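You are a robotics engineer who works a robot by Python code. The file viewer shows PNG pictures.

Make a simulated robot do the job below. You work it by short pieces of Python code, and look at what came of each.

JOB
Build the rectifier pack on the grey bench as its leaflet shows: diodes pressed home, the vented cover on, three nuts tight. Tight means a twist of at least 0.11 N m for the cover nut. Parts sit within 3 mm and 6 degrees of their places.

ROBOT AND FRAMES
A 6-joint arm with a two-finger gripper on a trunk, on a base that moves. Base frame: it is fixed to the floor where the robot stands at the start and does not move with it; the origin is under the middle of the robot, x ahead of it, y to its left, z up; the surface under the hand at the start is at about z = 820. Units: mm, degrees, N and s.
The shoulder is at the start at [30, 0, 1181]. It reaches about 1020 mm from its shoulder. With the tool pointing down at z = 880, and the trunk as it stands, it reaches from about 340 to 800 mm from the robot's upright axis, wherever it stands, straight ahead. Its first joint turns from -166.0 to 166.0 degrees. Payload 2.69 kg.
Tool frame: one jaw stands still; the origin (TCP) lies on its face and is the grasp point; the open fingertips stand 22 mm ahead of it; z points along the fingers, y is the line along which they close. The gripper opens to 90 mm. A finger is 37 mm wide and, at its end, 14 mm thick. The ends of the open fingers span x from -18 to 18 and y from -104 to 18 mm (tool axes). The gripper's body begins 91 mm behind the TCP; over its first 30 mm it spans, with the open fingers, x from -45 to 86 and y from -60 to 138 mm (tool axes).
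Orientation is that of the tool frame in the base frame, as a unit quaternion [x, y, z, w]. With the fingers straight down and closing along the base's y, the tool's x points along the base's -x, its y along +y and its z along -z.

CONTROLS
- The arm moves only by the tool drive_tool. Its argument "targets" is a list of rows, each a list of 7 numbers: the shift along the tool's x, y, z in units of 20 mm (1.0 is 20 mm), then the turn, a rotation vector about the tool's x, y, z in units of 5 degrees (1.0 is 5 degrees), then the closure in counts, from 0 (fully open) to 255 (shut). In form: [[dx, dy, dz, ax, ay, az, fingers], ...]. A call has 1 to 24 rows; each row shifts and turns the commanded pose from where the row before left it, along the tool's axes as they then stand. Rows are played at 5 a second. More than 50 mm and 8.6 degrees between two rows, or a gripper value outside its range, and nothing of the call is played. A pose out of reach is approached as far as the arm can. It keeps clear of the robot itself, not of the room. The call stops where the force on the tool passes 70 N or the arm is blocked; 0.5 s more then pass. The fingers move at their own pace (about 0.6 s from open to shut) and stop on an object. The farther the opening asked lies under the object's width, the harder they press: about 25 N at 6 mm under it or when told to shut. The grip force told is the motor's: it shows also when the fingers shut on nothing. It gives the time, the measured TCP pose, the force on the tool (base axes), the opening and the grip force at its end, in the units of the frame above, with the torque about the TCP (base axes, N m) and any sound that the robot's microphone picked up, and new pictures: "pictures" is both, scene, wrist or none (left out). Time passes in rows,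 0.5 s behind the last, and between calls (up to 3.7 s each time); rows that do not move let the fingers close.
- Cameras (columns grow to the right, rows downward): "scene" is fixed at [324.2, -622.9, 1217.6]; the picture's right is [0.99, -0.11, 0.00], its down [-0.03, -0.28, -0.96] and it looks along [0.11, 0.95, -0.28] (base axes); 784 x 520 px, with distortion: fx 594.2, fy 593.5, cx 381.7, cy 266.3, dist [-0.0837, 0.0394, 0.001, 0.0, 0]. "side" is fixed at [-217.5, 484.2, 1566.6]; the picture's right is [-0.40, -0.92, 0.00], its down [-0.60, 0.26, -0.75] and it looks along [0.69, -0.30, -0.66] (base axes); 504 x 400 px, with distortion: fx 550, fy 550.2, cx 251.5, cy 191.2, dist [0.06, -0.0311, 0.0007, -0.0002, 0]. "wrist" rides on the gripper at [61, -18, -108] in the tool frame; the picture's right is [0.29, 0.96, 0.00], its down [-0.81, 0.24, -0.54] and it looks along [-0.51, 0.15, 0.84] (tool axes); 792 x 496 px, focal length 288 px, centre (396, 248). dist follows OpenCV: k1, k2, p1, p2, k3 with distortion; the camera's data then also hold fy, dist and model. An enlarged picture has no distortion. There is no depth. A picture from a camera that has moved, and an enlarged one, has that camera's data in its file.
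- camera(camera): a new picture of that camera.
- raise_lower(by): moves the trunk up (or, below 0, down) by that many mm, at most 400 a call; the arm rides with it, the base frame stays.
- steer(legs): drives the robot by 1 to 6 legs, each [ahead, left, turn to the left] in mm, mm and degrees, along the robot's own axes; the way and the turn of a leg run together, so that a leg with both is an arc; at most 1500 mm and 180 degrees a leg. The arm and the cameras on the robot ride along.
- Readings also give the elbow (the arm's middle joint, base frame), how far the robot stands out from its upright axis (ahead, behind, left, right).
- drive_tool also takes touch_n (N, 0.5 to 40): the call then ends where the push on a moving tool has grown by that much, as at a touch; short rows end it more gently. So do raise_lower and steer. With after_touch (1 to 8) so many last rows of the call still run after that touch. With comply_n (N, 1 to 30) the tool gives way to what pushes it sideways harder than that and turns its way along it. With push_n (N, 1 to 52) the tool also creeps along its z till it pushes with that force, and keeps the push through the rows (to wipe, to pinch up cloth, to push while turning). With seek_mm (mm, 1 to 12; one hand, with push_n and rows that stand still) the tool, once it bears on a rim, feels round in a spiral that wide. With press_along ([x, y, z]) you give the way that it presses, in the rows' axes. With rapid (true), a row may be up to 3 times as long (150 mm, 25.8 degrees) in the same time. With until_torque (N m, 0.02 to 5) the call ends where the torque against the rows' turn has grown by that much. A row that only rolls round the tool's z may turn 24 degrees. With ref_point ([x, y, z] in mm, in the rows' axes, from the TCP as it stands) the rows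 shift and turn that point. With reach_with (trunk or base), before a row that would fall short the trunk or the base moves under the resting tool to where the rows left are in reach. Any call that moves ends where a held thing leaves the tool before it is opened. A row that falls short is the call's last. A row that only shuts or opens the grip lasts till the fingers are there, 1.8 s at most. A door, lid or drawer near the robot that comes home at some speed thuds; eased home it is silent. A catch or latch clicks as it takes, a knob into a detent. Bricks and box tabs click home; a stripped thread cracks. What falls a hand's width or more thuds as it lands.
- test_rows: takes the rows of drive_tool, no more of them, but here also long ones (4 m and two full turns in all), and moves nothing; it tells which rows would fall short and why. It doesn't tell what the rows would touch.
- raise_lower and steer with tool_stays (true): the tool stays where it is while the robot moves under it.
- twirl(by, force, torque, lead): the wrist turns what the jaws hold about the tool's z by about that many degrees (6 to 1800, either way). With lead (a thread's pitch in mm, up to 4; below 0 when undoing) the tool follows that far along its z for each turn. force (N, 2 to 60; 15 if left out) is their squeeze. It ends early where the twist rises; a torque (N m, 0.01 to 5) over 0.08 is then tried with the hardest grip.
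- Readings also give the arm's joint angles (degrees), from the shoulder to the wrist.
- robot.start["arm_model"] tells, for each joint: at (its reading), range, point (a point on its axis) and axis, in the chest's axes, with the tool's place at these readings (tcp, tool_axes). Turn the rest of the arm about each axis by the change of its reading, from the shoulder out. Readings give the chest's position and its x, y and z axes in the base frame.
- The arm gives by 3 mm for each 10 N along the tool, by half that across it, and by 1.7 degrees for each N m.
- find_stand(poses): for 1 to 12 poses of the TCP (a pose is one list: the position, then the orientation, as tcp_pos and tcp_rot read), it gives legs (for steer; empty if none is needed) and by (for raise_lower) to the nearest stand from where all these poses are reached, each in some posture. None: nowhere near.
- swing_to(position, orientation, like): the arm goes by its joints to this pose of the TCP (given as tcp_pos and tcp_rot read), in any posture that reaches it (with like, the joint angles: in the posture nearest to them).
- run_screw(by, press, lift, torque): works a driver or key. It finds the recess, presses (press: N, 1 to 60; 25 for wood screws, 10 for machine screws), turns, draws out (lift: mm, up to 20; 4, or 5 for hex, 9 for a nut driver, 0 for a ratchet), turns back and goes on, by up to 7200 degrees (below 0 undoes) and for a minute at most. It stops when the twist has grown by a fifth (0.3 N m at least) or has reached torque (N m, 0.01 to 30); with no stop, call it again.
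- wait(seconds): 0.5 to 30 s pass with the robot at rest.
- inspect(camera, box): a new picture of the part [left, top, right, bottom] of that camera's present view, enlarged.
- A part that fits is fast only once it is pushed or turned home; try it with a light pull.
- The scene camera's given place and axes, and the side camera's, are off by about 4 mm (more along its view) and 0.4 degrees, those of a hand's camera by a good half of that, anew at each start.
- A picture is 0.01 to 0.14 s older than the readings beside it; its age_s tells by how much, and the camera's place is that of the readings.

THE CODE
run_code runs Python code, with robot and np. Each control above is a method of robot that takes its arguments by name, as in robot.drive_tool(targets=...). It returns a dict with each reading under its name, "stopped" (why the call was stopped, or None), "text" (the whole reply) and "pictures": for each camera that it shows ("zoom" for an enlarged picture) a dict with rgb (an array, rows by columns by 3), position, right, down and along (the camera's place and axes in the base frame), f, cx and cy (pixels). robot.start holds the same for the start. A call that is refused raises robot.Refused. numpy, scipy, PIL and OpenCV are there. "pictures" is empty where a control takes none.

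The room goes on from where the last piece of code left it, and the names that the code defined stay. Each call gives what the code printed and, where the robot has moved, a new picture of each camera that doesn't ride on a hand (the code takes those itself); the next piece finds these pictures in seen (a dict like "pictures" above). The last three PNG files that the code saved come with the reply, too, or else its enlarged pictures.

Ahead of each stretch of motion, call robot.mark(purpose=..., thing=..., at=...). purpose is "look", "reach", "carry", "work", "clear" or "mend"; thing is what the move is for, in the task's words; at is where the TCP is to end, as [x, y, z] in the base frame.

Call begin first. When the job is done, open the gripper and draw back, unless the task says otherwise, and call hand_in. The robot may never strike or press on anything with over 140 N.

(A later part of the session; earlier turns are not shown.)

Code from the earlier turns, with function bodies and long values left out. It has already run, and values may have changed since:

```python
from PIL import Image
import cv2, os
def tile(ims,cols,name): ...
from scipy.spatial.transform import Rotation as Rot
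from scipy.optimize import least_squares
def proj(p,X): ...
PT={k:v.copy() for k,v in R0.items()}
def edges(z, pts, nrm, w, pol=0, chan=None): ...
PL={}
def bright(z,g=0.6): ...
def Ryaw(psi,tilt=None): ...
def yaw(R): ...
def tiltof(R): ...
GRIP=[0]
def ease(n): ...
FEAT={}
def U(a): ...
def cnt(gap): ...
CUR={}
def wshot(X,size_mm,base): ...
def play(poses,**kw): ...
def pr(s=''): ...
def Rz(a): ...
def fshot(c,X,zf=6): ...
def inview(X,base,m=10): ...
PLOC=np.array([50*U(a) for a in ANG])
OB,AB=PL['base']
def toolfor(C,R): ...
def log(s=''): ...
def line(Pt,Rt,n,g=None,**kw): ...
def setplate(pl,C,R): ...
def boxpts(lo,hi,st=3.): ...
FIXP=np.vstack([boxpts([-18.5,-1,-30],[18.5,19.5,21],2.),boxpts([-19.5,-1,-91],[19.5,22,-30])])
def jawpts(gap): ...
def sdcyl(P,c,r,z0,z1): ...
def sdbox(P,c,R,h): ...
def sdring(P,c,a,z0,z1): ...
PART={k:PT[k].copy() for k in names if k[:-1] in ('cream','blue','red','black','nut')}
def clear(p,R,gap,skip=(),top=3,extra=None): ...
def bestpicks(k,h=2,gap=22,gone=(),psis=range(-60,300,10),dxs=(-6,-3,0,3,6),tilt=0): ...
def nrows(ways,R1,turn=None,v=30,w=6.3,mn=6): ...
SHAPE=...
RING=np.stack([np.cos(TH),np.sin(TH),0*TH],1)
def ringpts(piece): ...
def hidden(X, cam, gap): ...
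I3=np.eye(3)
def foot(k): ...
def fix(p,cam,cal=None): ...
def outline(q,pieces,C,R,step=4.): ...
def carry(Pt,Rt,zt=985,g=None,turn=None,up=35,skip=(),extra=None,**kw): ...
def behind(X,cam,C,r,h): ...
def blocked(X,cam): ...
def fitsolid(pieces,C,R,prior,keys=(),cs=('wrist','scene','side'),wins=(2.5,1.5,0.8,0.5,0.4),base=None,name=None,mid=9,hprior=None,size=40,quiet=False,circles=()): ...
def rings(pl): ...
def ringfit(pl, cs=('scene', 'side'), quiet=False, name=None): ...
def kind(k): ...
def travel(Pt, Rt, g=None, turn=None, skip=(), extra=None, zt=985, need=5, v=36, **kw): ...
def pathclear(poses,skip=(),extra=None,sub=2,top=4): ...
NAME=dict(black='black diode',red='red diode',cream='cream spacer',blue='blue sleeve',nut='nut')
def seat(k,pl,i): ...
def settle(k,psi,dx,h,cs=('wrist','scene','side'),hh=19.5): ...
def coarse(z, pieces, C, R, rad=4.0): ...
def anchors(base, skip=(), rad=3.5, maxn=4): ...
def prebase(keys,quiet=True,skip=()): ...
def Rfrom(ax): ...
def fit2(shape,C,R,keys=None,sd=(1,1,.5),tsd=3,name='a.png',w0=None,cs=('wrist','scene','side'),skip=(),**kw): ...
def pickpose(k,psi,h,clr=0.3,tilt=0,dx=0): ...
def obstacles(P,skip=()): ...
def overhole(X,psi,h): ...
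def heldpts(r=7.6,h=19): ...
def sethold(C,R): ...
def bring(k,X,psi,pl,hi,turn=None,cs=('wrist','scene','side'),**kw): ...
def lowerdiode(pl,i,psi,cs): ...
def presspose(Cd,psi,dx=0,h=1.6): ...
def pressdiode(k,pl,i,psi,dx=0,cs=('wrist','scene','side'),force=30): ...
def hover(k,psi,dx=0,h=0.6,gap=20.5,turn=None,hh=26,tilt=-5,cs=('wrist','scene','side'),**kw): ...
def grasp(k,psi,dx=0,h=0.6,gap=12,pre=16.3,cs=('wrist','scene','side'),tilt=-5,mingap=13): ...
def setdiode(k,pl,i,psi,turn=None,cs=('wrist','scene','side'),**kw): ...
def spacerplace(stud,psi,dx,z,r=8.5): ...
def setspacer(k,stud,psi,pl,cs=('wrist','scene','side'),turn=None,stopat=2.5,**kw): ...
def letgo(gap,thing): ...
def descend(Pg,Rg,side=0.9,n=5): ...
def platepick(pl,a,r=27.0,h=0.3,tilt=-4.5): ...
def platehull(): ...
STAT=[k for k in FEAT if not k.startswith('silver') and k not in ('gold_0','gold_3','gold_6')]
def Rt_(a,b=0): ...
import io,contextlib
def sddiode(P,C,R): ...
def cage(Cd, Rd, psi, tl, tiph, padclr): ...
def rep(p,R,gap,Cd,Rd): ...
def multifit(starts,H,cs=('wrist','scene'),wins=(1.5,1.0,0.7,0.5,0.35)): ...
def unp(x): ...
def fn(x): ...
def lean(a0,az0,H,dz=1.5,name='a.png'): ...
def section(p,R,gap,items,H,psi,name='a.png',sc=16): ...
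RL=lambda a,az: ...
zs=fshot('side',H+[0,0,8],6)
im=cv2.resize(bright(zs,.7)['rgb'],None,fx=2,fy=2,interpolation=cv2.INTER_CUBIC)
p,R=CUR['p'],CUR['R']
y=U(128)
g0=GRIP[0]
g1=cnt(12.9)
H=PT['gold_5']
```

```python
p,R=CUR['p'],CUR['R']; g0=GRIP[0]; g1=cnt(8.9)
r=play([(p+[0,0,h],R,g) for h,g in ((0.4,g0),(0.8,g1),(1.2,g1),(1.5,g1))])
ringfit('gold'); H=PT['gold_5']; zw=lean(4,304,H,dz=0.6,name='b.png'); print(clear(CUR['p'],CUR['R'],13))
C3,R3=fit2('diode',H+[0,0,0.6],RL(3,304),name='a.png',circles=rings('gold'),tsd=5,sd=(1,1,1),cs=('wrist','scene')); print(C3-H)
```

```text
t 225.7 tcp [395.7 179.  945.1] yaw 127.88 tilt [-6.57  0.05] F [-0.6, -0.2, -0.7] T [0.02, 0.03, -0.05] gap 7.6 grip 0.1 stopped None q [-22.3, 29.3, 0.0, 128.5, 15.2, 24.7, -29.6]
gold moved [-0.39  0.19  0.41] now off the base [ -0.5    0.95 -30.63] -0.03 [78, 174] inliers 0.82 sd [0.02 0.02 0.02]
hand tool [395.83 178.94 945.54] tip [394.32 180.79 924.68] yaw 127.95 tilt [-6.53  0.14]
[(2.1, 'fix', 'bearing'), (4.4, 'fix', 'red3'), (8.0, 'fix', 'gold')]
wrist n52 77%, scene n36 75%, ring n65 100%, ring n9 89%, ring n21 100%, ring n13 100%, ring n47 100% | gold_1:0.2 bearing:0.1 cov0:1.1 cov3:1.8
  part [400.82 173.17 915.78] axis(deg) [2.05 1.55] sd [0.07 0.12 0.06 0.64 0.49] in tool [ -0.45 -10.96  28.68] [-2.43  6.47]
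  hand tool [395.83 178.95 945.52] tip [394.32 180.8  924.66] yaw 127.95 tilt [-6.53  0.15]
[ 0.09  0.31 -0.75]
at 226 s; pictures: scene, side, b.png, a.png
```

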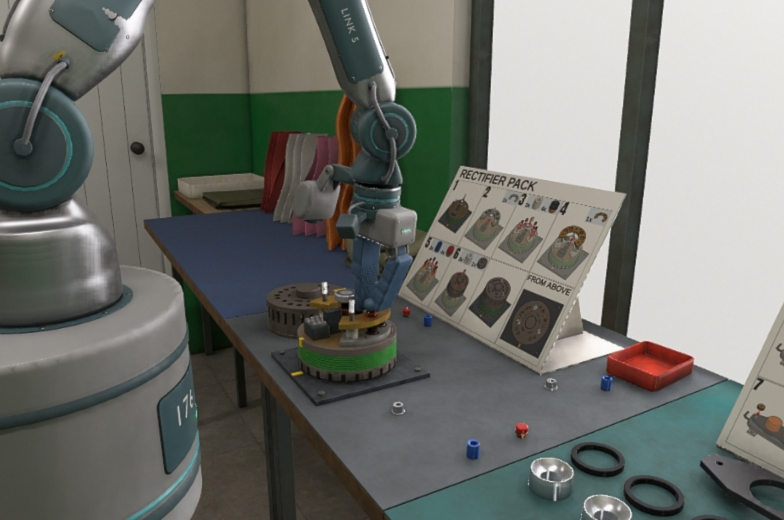

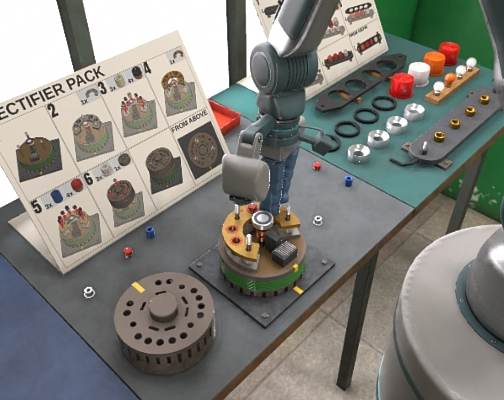

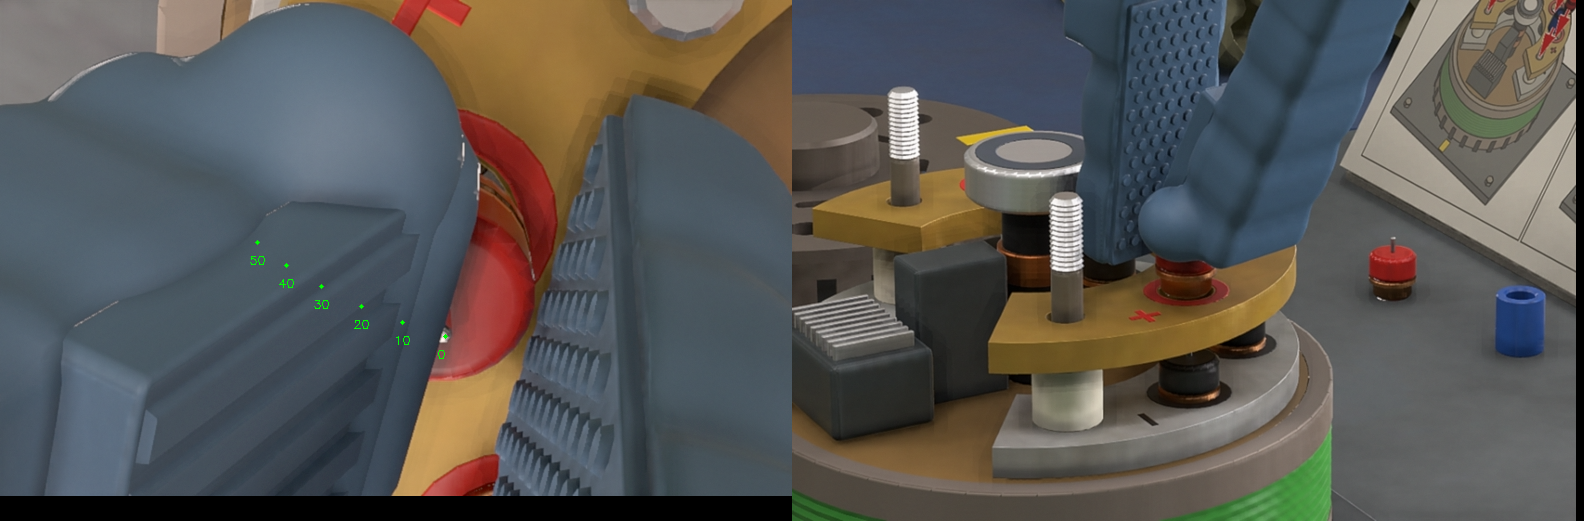

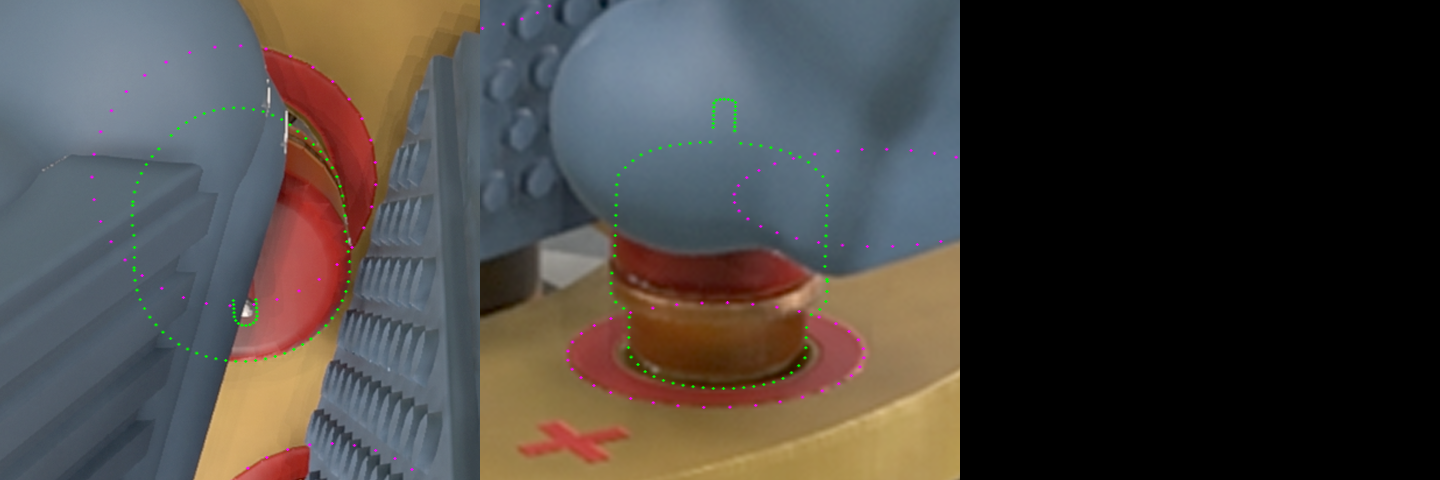

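```python
def overcap(k,pl,i,psi,dx=0,cs=('wrist','scene','side'),first=None,h=3.6):
    p,R=CUR['p'],CUR['R']; y=U(psi); H=PT[f'{pl}_{i}']; g=cnt(20.5); g0=GRIP[0]
    Pp,Rp=presspose(H+[0,0,0.6],psi,dx,h=h); zt=Pp[2]+0.5-p[2]; Rm=R@Rot.from_rotvec(Rot.from_matrix(R.T@Rp).as_rotvec()/2).as_matrix()
    u=np.array([0,0,0.4])
    first=first or [(p+u,R,g),(p+u,R,g),(p+0.4*y+[0,0,2.5],R,g),(p+0.4*y+[0,0,zt*0.6],R,g)]
    r=play(first+[(p+0.2*y+[0,0,zt],R,g),((p+Pp)/2*[1,1,0]+[0,0,Pp[2]+0.5],Rm,g),(Pp,Rp,g)])
    ringfit(pl,quiet=True); H=PT[f'{pl}_{i}']
    C,Rd=fit2('diode',H+[0,0,0.5],I3,name='a.png',circles=rings(pl),tsd=1,sd=(.4,.4,.6),cs=cs); e=C-H; print('  stands',e)
    return C,Rd
def pushhome(k,pl,i,psi,cs=('wrist','scene','side'),force=30):
    H=PT[f'{pl}_{i}']; y=U(psi); g=GRIP[0]; PL0=PL[pl]
    p,R=CUR['p'],CUR['R']; t=(p+R@[0,-1.3,21.3]-H)@y-2.9; s=-t*y if abs(t)>0.5 else 0*y; d=(p+R@[0,-1.3,21.3])[2]-(H[2]+9.1)
    robot.mark(purpose='work',thing=NAME[k[:-1]],at=(p+s-[0,0,d]).tolist())
    r=play([(p+s-[0,0,h],R,g) for h in np.r_[0.8,np.arange(2.4,28,1.6)]],touch_n=force); CUR['p']=p+s-[0,0,d+1]
    prebase(STAT,quiet=True); pr('  hand'); PART[k]=np.r_[H[:2],H[2]-5+19.1]
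    tile([fshot('scene',PL[pl][0],5),fshot('side',PL[pl][0],6)],2,'s.png'); print('snap' in r['text'])
    return r
p,R=CUR['p'],CUR['R']; g0=GRIP[0]; g=cnt(20.5)
robot.mark(purpose='mend',thing='red diode',at=presspose(H+[0,0,0.6],131,0,h=3.6)[0].tolist())
C3,R3=overcap('red2','gold',5,131,first=[(p+[0,0,1.5],R,g0),(p+[0,0,4],R,g0),(p+[0,0,7],R,g0),(p+[0,0,9.5],R,g)])
```

```text
t 227.6 tcp [399.1 174.5 955.8] yaw 130.85 tilt [-2.87  0.15] F [-0.5, -0.1, 0.2] T [0.0, 0.0, -0.01] gap 19.8 grip 0.1 stopped None q [-23.8, 27.6, 0.0, 128.8, 6.3, 24.6, -22.9]
wrist n97 76%, scene n68 66%, ring n72 89%, ring n20 95%, ring n16 100%, ring n34 100%, ring n52 98% | gold_1:0.4 bearing:0.3 cov0:0.4 cov3:0.5 cov6:0.6
  part [400.86 172.97 916.11] axis(deg) [ 0.34 -0.45] sd [0.04 0.06 0.05 0.27 0.2 ] in tool [-0.15 -5.3  39.55] [0.17 2.24]
  hand tool [398.62 175.47 955.87] tip [397.9  176.22 934.9 ] yaw 130.94 tilt [-2.81  0.13]
  stands [ 0.14  0.1  -0.42]
at 228 s; pictures: scene, side, a.png
```

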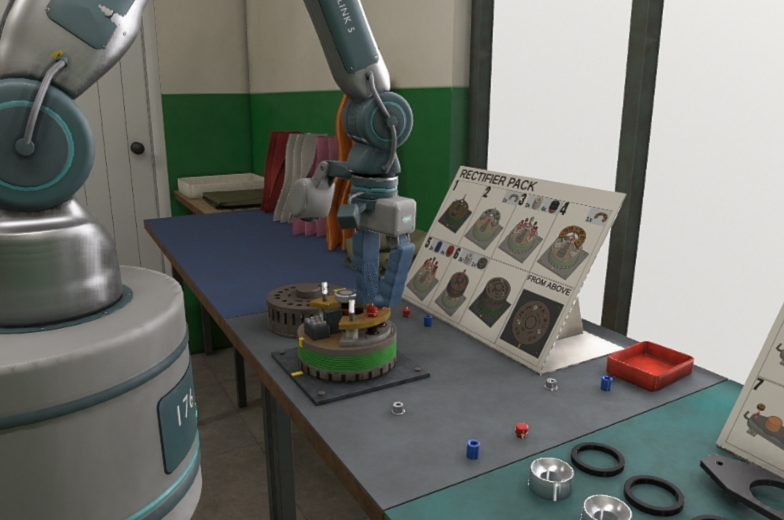

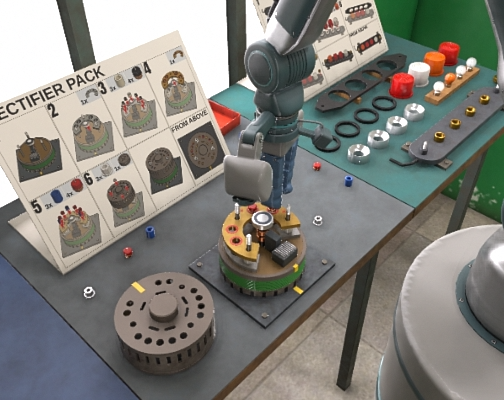

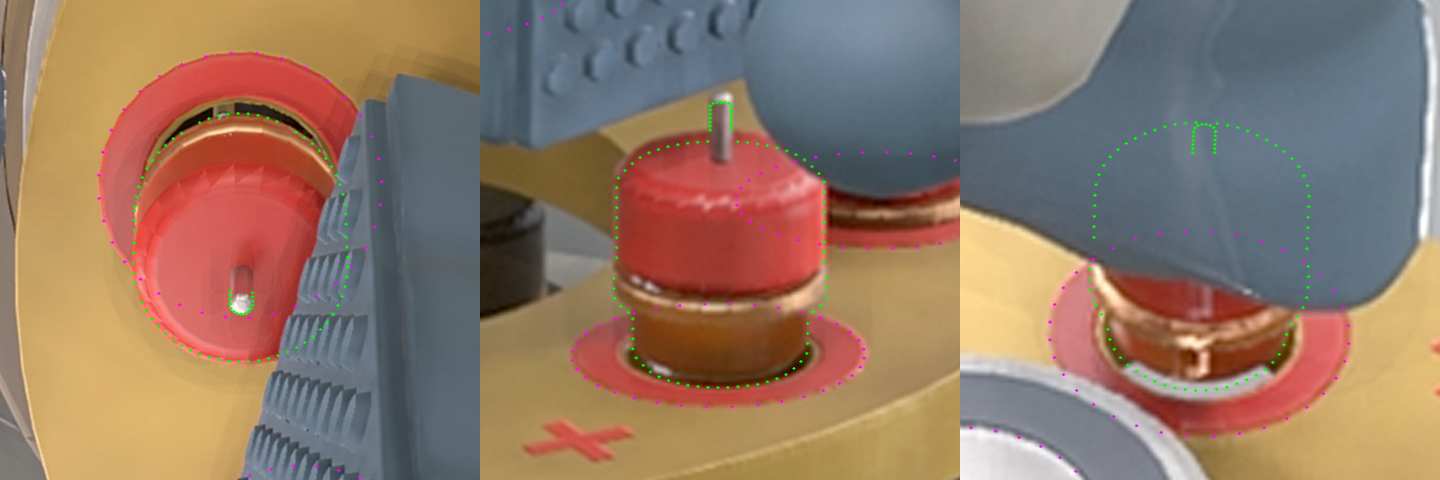

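```python
r=pushhome('red2','gold',5,131)
```

```text
t 231.0 tcp [400.5 175.6 947.7] yaw 130.86 tilt [-3.3  -0.01] F [-0.2, 3.1, 5.8] T [0.1, 0.01, -0.03] gap 19.8 grip 0.1 stopped stopped in row 14: the force on the tool changed by as much as was asked; the commanded pose now lies on the row's line, as far along as the tool got q [-23.5, 28.9, 0.0, 128.7, 8.0, 23.4, -24.8]
  > stopped in row 14: the force on the tool changed by as much as was asked; the commanded pose now lies on the row's line, as far along as the tool got
  hand tool [399.21 175.79 947.24] tip [398.44 176.72 926.27] yaw 130.92 tilt [-3.27 -0.08]
False
at 231 s; pictures: scene, side, s.png
```

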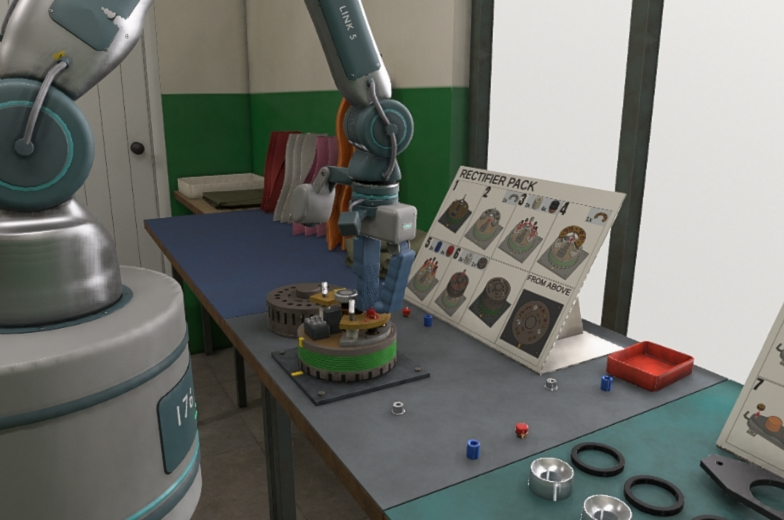

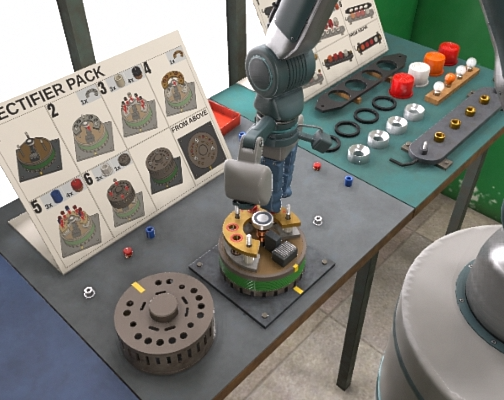

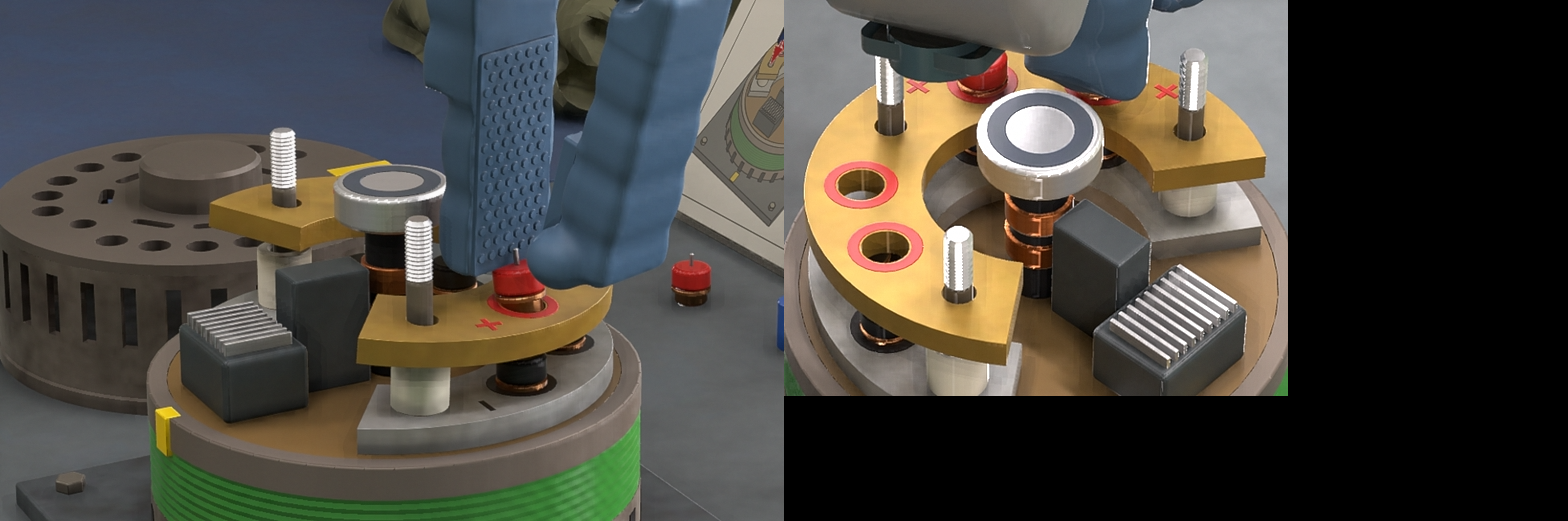

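```python
b=prebase(STAT,quiet=True); H=PT['gold_5']
zw=wshot(H+[0,0,6],32,b); zs=fshot('scene',H+[0,0,4],6)
im=cv2.resize(bright(zs,.7)['rgb'][130:390,196:588],None,fx=2,fy=2,interpolation=cv2.INTER_CUBIC)
tile([bright(zw,.8),im],2,'b.png')
y=U(131)
out=[]
C3,R3=fit2('diode',H+[0,0,-1.8],RL(10,150),name='a.png',tsd=6,sd=(1.5,1.5,2),cs=('wrist','scene')); print((C3-H)@Ryaw(131), np.degrees(np.arcsin(R3[:,2]@Ryaw(131))))
print(FEAT['gold'] if 'gold' in FEAT else FEAT.keys(), PLOC)
```

```text
wrist n77 83%, scene n49 63% | bearing:0.4 cov0:0.4 cov3:0.3
  part [402.02 173.02 914.52] axis(deg) [-9.68  0.97] sd [0.06 0.21 0.1  0.41 0.24] in tool [-0.11 -5.88 32.24] [ 6.56 10.3 ]
  hand tool [399.25 175.94 947.04] tip [398.49 176.88 926.08] yaw 130.95 tilt [-3.29 -0.12]
[-1.08 -0.73  2.01] [  6.68   7.1  -80.23]
dict_keys(['silver_0', 'silver_1', 'silver_2', 'silver_3', 'silver_4', 'silver_5', 'silver_6', 'gold_0', 'gold_1', 'gold_2', 'gold_3', 'gold_4', 'gold_5', 'gold_6', 'bearing', 'cov0', 'cov3', 'cov6']) [[ -5.23  49.73   0.  ]
 [ 21.92  44.94   0.  ]
 [ 42.4   26.5    0.  ]
 [ 50.     0.     0.  ]
 [ 38.86 -31.47   0.  ]
 [  9.54 -49.08   0.  ]
 [-23.47 -44.15   0.  ]]
at 231 s; pictures: b.png, a.png
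```

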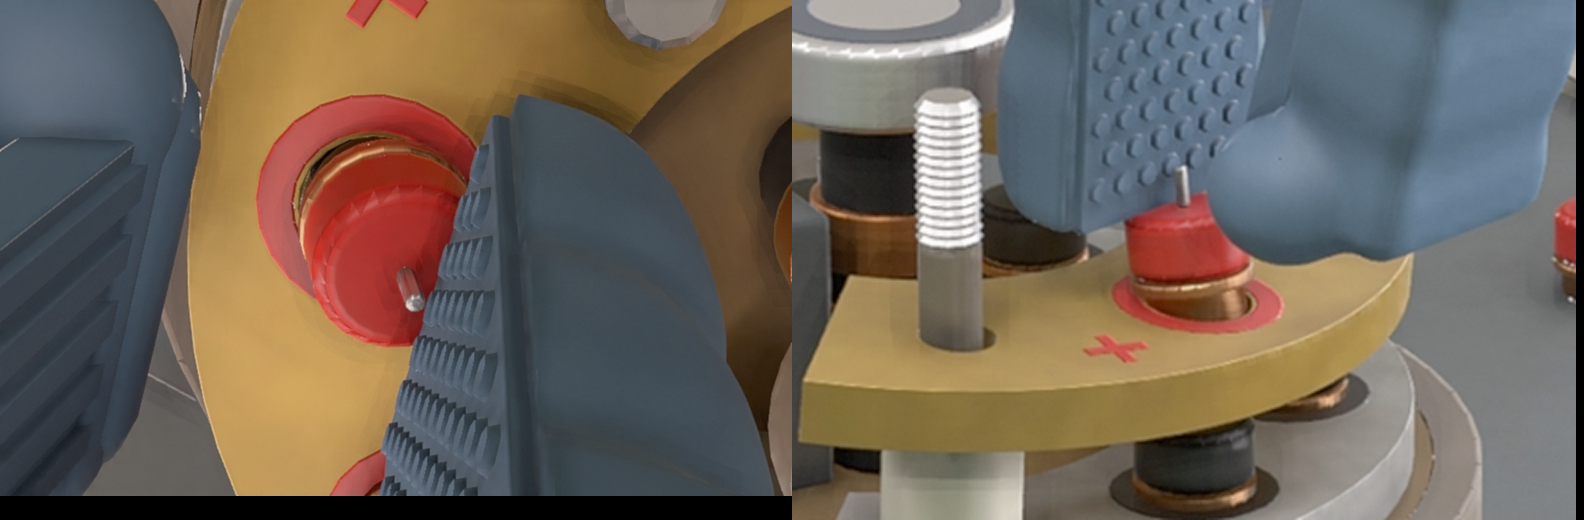

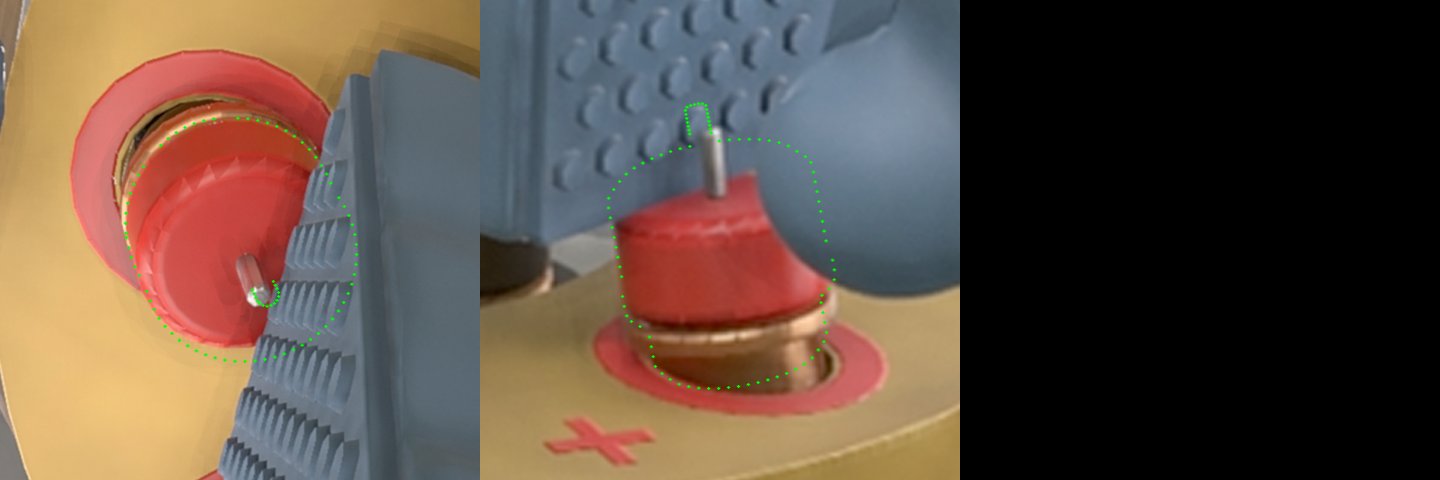

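```python
def platepose(pl='gold',starts=((0,0),),cs=('scene','side'),name=None):
    C0,a0=PL[pl]; zs=[fshot(c,C0,6) for c in cs]; best=None
    loc=np.vstack([PLOC[i]+10.41*RING for i in (1,2,4,5)]); cen=np.repeat(PLOC[[1,2,4,5]],72,0)
    def unp(x): return C0+x[:3],Rot.from_rotvec(np.radians([x[3],x[4],0])).as_matrix()@Rz(a0+x[5])
    def W(x,L): C,R=unp(x); return C+L@R.T
    for tl,az in starts:
        ax=np.cross([0,0,1],U(az))*tl; piv=C0+33*U(az)-[0,0,8]; Rr=Rot.from_rotvec(np.radians(ax)).as_matrix()
        x=np.r_[piv+Rr@(C0-piv)-C0,ax[:2],0]; x0=x.copy()
        for w in (1.5,1.0,0.6,0.4,0.4):
            M=[]
            for z in zs:
                q=fix(z,z['cam']); X=W(x,loc); uv=proj(q,X); U4=uv.reshape(4,72,2); t=(np.roll(U4,-1,1)-np.roll(U4,1,1)).reshape(-1,2); nr=np.stack([t[:,1],-t[:,0]],1); nr/=np.linalg.norm(nr,axis=1)[:,None]; nr*=np.sign(((uv-proj(q,W(x,cen)))*nr).sum(1))[:,None]
                vis=~blocked(X+[0,0,.7],q['position']); off,sg=edges(z,uv,nr,max(2,w*z['pxmm']),0); ok=vis&(sg>5); M.append((q,loc[ok],nr[ok],(uv+off[:,None]*nr)[ok]))
            def fn(x): return np.concatenate([((proj(q,W(x,L))-E)*nr).sum(1)/0.5 for q,L,nr,E in M]+[(x-x0)/2.0])
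            s=least_squares(fn,x,loss='cauchy'); x=s.x
        n=np.sum(np.abs(s.fun)<1)
        if best is None or n>best[0]: best=(n,x.copy(),len(s.fun))
    C,R=unp(best[1]); print('plate',best,'tilt %.1f toward %.0f'%(np.degrees(np.arccos(R[2,2])),np.degrees(np.arctan2(R[1,2],R[0,2]))))
    if name:
        ims=[]
        for z in zs:
            im=z['rgb'].copy()
            for m in proj(fix(z,z['cam']),W(best[1],loc[::3])): cv2.circle(im,(int(m[0]*16),int(m[1]*16)),10,(0,255,0),-1,cv2.LINE_AA,4)
            ims.append(im)
        tile(ims,2,name)
    return C,R
Cp,Rp_=platepose(starts=[(t,-25) for t in (3,4,5,6,7)],name='b.png'); Hn=Cp+Rp_@PLOC[5]; print('hole now',Hn,Hn-H)
def multifit2(starts,H,circles,cs=('wrist','scene'),wins=(1.2,0.9,0.6,0.5,0.35)):
    b=prebase(STAT,quiet=True); b['st']=b['st0']; b['cz']=[]
    hp=np.array([1.5,1.5,1.2,.12,.12,.12]); out=[]; ims=[]
    for a0,az,dz in starts:
        f=io.StringIO()
        with contextlib.redirect_stdout(f):
            C,R_=fitsolid(SHAPE['diode'],H+[0,0,dz],RL(a0,az),[1,1,2,8,8],STAT,base=b,wins=wins,cs=cs,hprior=hp,name='c0.png')
        a=R_[:,2]; print((a0,az,dz),f.getvalue().split('\n')[0][:34],'foot',C-H,'lean %.1f az %.1f'%(np.degrees(np.arccos(a[2])),np.degrees(np.arctan2(a[1],a[0]))%360)); out.append((C,R_)); ims.append(np.array(Image.open('c0.png'))[:,:480*len(cs)])
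    tile(ims,2,'a.png'); return out
out=multifit2([(10,150,-1.5),(10,150,-2.5),(13,140,-1.5),(13,140,-2.5)],Hn,()); pr('hand')
```

```text
plate (np.int64(204), array([ 1.14, -1.25,  2.93,  2.32,  4.8 ,  0.17]), 217) tilt 5.3 toward -26
hole now [401.78 171.8  915.07] [ 1.06 -1.06 -1.46]
(10, 150, -1.5) wrist n88 88%, scene n51 63% | bea foot [ 0.25  2.04 -2.34] lean 8.1 az 205.7
(10, 150, -2.5) wrist n87 84%, scene n59 37% | bea foot [ 0.41  2.38 -2.69] lean 9.2 az 209.0
(13, 140, -1.5) wrist n84 86%, scene n52 58% | bea foot [ 0.04  1.35 -0.14] lean 9.6 az 212.9
(13, 140, -2.5) wrist n89 81%, scene n57 44% | bea foot [ 0.41  2.05 -2.57] lean 9.4 az 207.5
hand tool [399.07 175.54 947.21] tip [398.31 176.48 926.25] yaw 130.88 tilt [-3.29 -0.12]
at 231 s; pictures: b.png, c0.png, a.png
```

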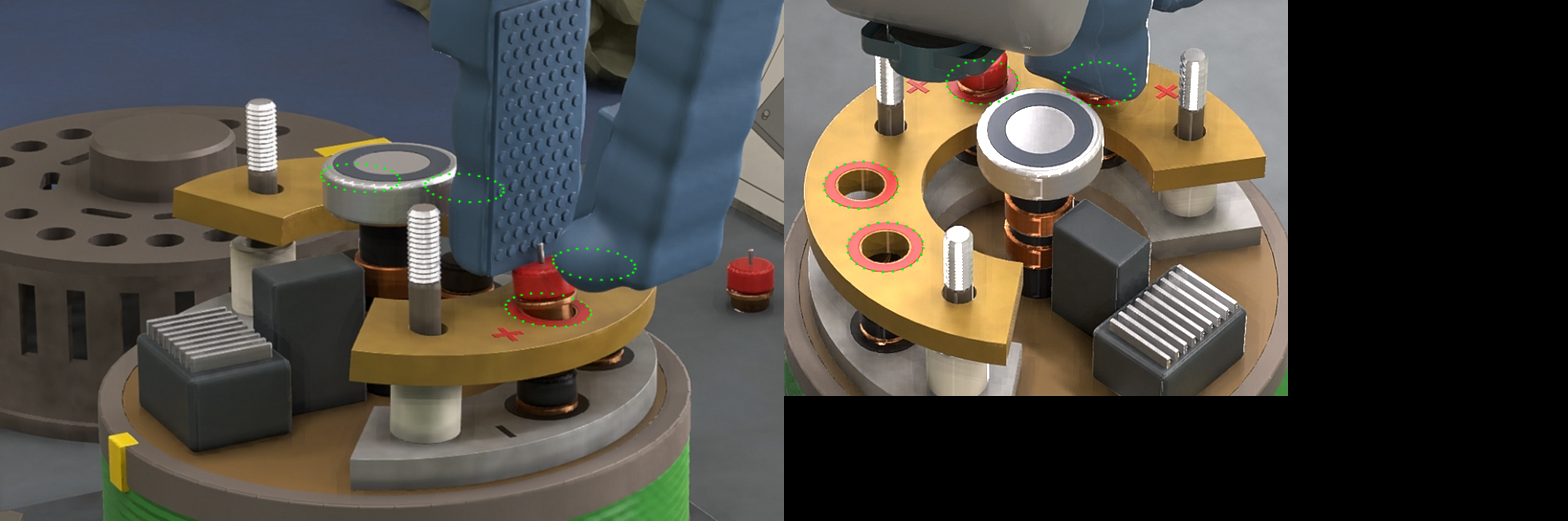

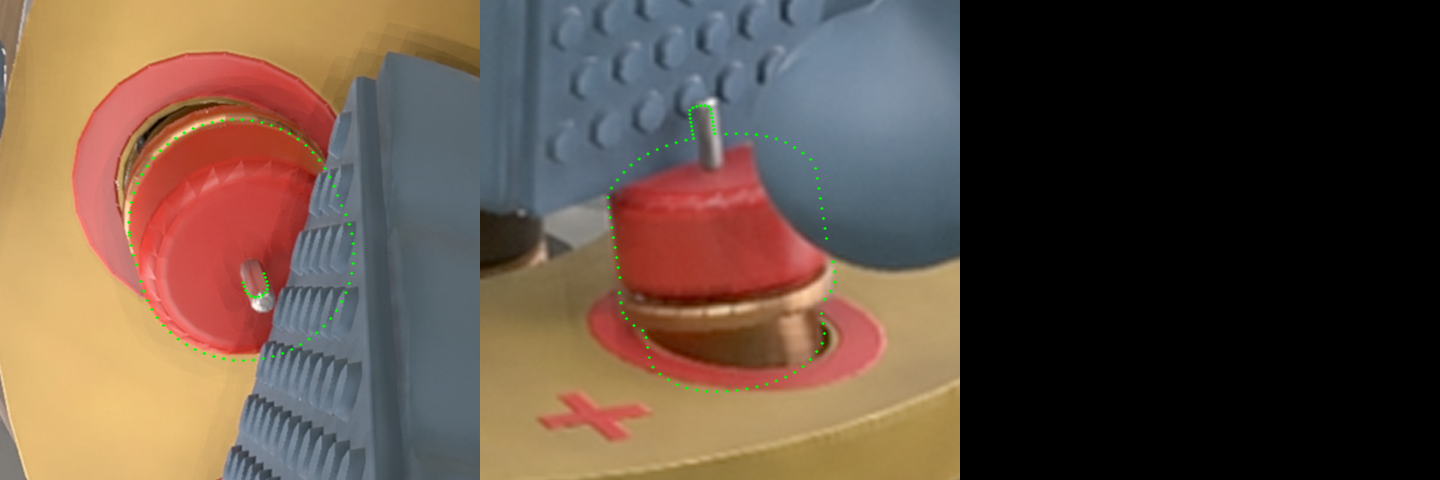

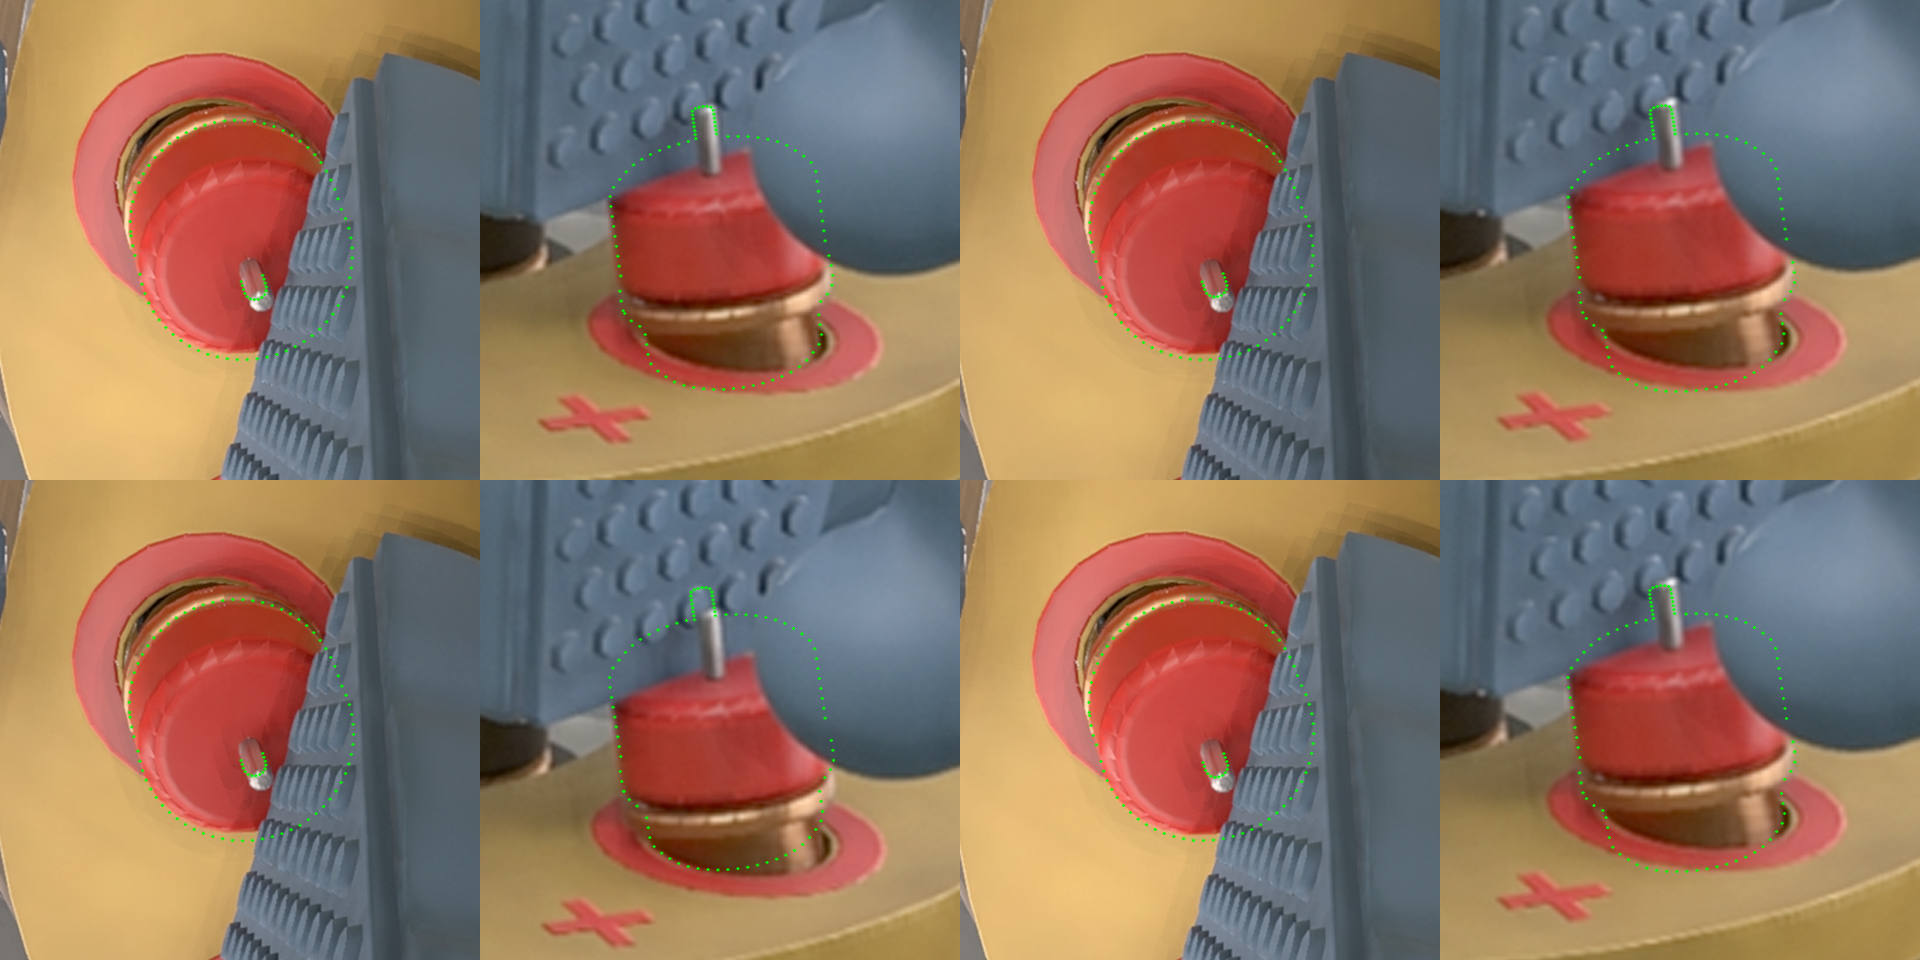

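```python
qw,qs=fix(zw,'wrist'),fix(zs,'scene')
def tri2(uw,us):
    s=least_squares(lambda X: np.r_[proj(qw,X)[0]-uw,(proj(qs,X)[0]-us)*2],Hn+[0,0,15]); return s.x,s.fun
T,e1=tri2((416,302),(390.3,214.7)); B,e2=tri2((406,273),(391.8,231)); print(T,e1,B,e2)
for nm,X in (('tip',T),('base',B)):
    print(nm,'from hole',X-Hn,'tool-yaw axes',(X-Hn)@Ryaw(131),'in plate axes',(X-Hn)@Rp_@Rz(AB).T, 'in tool',(X-CUR['p'])@CUR['R'])
print('finger edge rel hole',(CUR['p']+CUR['R']@[0,-1.3,21.3]-Hn)@Ryaw(131)); print(Rp_[:,2]@Ryaw(131)*57.3)
```

```text
[399.93 174.06 930.96] [-0.96  0.71 -1.77  0.48] [400.17 173.16 927.07] [-1.13  0.82 -2.03  0.54]
tip from hole [-1.85  2.26 15.89] tool-yaw axes [ -0.09   2.92 -15.89] in plate axes [-3.16  2.91 15.57] in tool [ 0.35 -2.61 16.13]
base from hole [-1.61  1.35 12.  ] tool-yaw axes [  0.33   2.08 -12.  ] in plate axes [-2.61  1.84 11.76] in tool [ 0.77 -3.67 19.96]
finger edge rel hole [ -0.45   4.53 -10.8 ]
[ -2.1   -4.9  -57.05]
at 231 s; pictures: none, as the robot has not moved
```

```python
p,R=CUR['p'],CUR['R']; EDGE=np.array([0,-1.3,21.0]); E0=p+R@EDGE; Y=Ryaw(131); d=Y@[-0.8,-3.3,0]; t0=tiltof(R); ps=yaw(R)
path=[]
for s in ease(5):
    Q=Ryaw(ps,(t0[0]+(-7.3-t0[0])*s,t0[1]*(1-s),0)); path.append((E0+d*s-Q@EDGE,Q,GRIP[0]))
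print(clear(*path[-1][:2],20,('red2',),4))
robot.mark(purpose='mend',thing='red diode',at=path[-1][0].tolist())
r=play(path)
Cp,Rp_=platepose(starts=[(t,-25) for t in (3,4,5,6)]); Hn=Cp+Rp_@PLOC[5]; print('hole now',Hn,Hn-H)
b=prebase(STAT,quiet=True); pr('hand'); print('finger edge rel hole',(CUR['p']+CUR['R']@EDGE-Hn)@Ryaw(131))
def alignview(Hn,Rp_,b,name='a.png'):
    zw=wshot(Hn+[0,0,6],32,b); zs=fshot('scene',Hn+[0,0,4],6); ims=[]
    for z,c in ((zw,'wrist'),(zs,'scene')):
        q=fix(z,c); im=bright(z,.8)['rgb'].copy()
        if c=='scene': im=cv2.resize(im[130:390,196:588],None,fx=2,fy=2,interpolation=cv2.INTER_CUBIC)
        uv=proj(q,Hn+np.outer([9,12,14,17,19],Rp_[:,2])); uv=uv if c=='wrist' else (uv-[196,130])*2+0.5
        for m in uv: cv2.circle(im,(int(m[0]),int(m[1])),2,(0,255,0),-1)
        ims.append(im)
    tile(ims,2,name); return zw,zs
zw,zs=alignview(Hn,Rp_,b)
```

```text
[(4.2, 'fix', 'red3'), (9.7, 'fix', 'gold'), (11.0, 'fix', 'studB'), (11.3, 'fix', 'bearing')]
t 232.4 tcp [402.6 172.2 947.8] yaw 130.78 tilt [-6.68  0.21] F [-3.4, 1.5, 7.6] T [0.04, 0.09, -0.01] gap 19.8 grip 0.2 stopped None q [-21.2, 29.5, 0.0, 127.4, 14.2, 26.0, -32.6]
plate (np.int64(208), array([ 1.17, -1.32,  2.93,  2.27,  4.91,  0.21]), 219) tilt 5.4 toward -25
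hole now [401.84 171.76 915.04] [ 1.11 -1.1  -1.49]
hand tool [402.08 172.69 947.93] tip [400.45 174.49 927.07] yaw 130.75 tilt [-6.63  0.17]
finger edge rel hole [ -0.74   1.68 -11.88]
at 232 s; pictures: scene, side, a.png
```

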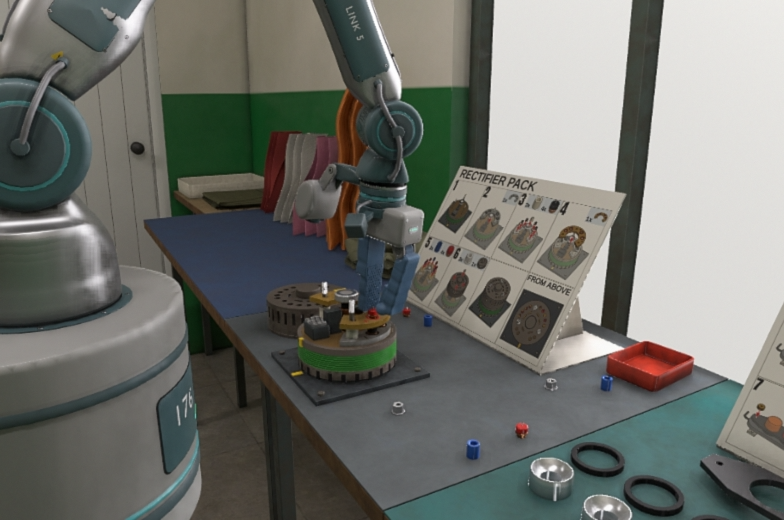

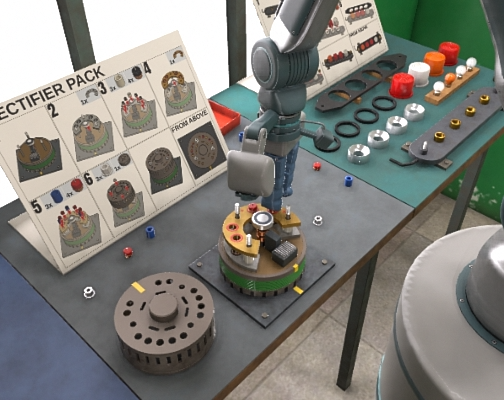

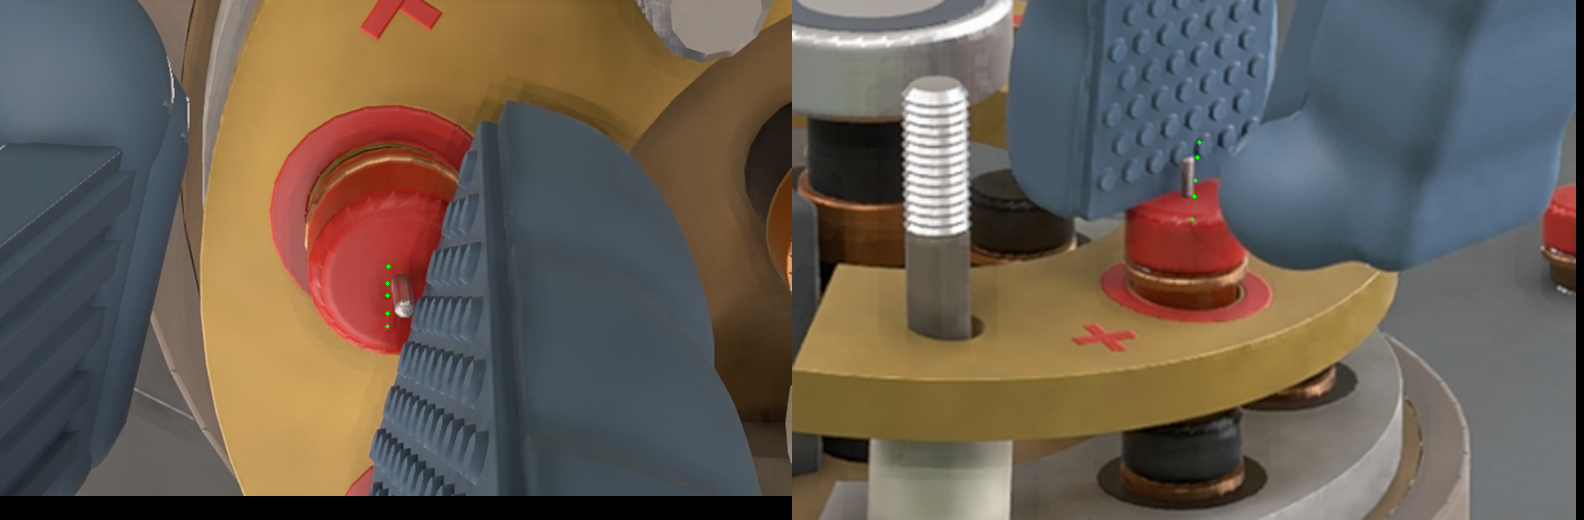

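```python
p,R=CUR['p'],CUR['R']; s=Y@[-0.2,-1.1,0]
robot.mark(purpose='work',thing='red diode',at=(p+s-[0,0,3]).tolist())
r=play([(p+s*0.6-[0,0,0.3],R,GRIP[0])]+[(p+s-[0,0,h],R,GRIP[0]) for h in np.r_[0.8,np.arange(2,18,1.4)]],touch_n=25); CUR['p']=p+s-[0,0,3]
Cp,Rp_=platepose(starts=[(t,-25) for t in (3,4,5,6)]); Hn=Cp+Rp_@PLOC[5]
b=prebase(STAT,quiet=True); pr('hand'); print('finger edge rel hole',(CUR['p']+CUR['R']@EDGE-Hn)@Ryaw(131))
zw,zs=alignview(Hn,Rp_,b)
```

```text
t 235.2 tcp [402.9 172.3 944.6] yaw 130.76 tilt [-7.12  0.41] F [-0.7, 2.4, 4.4] T [0.02, 0.08, -0.04] gap 19.8 grip 0.0 stopped stopped in row 12: the force on the tool changed by as much as was asked; the commanded pose now lies on the row's line, as far along as the tool got q [-20.8, 30.0, 0.0, 127.0, 14.9, 26.4, -33.5]
  > heard: snap
  > stopped in row 12: the force on the tool changed by as much as was asked; the commanded pose now lies on the row's line, as far along as the tool got
plate (np.int64(207), array([ 1.12, -1.29,  4.13,  3.08,  6.68,  0.34]), 221) tilt 7.4 toward -25
hand tool [404.   171.85 945.75] tip [402.21 173.73 924.91] yaw 130.75 tilt [-7.08  0.37]
finger edge rel hole [ -1.54  -0.28 -10.08]
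at 235 s; pictures: scene, side, a.png
```

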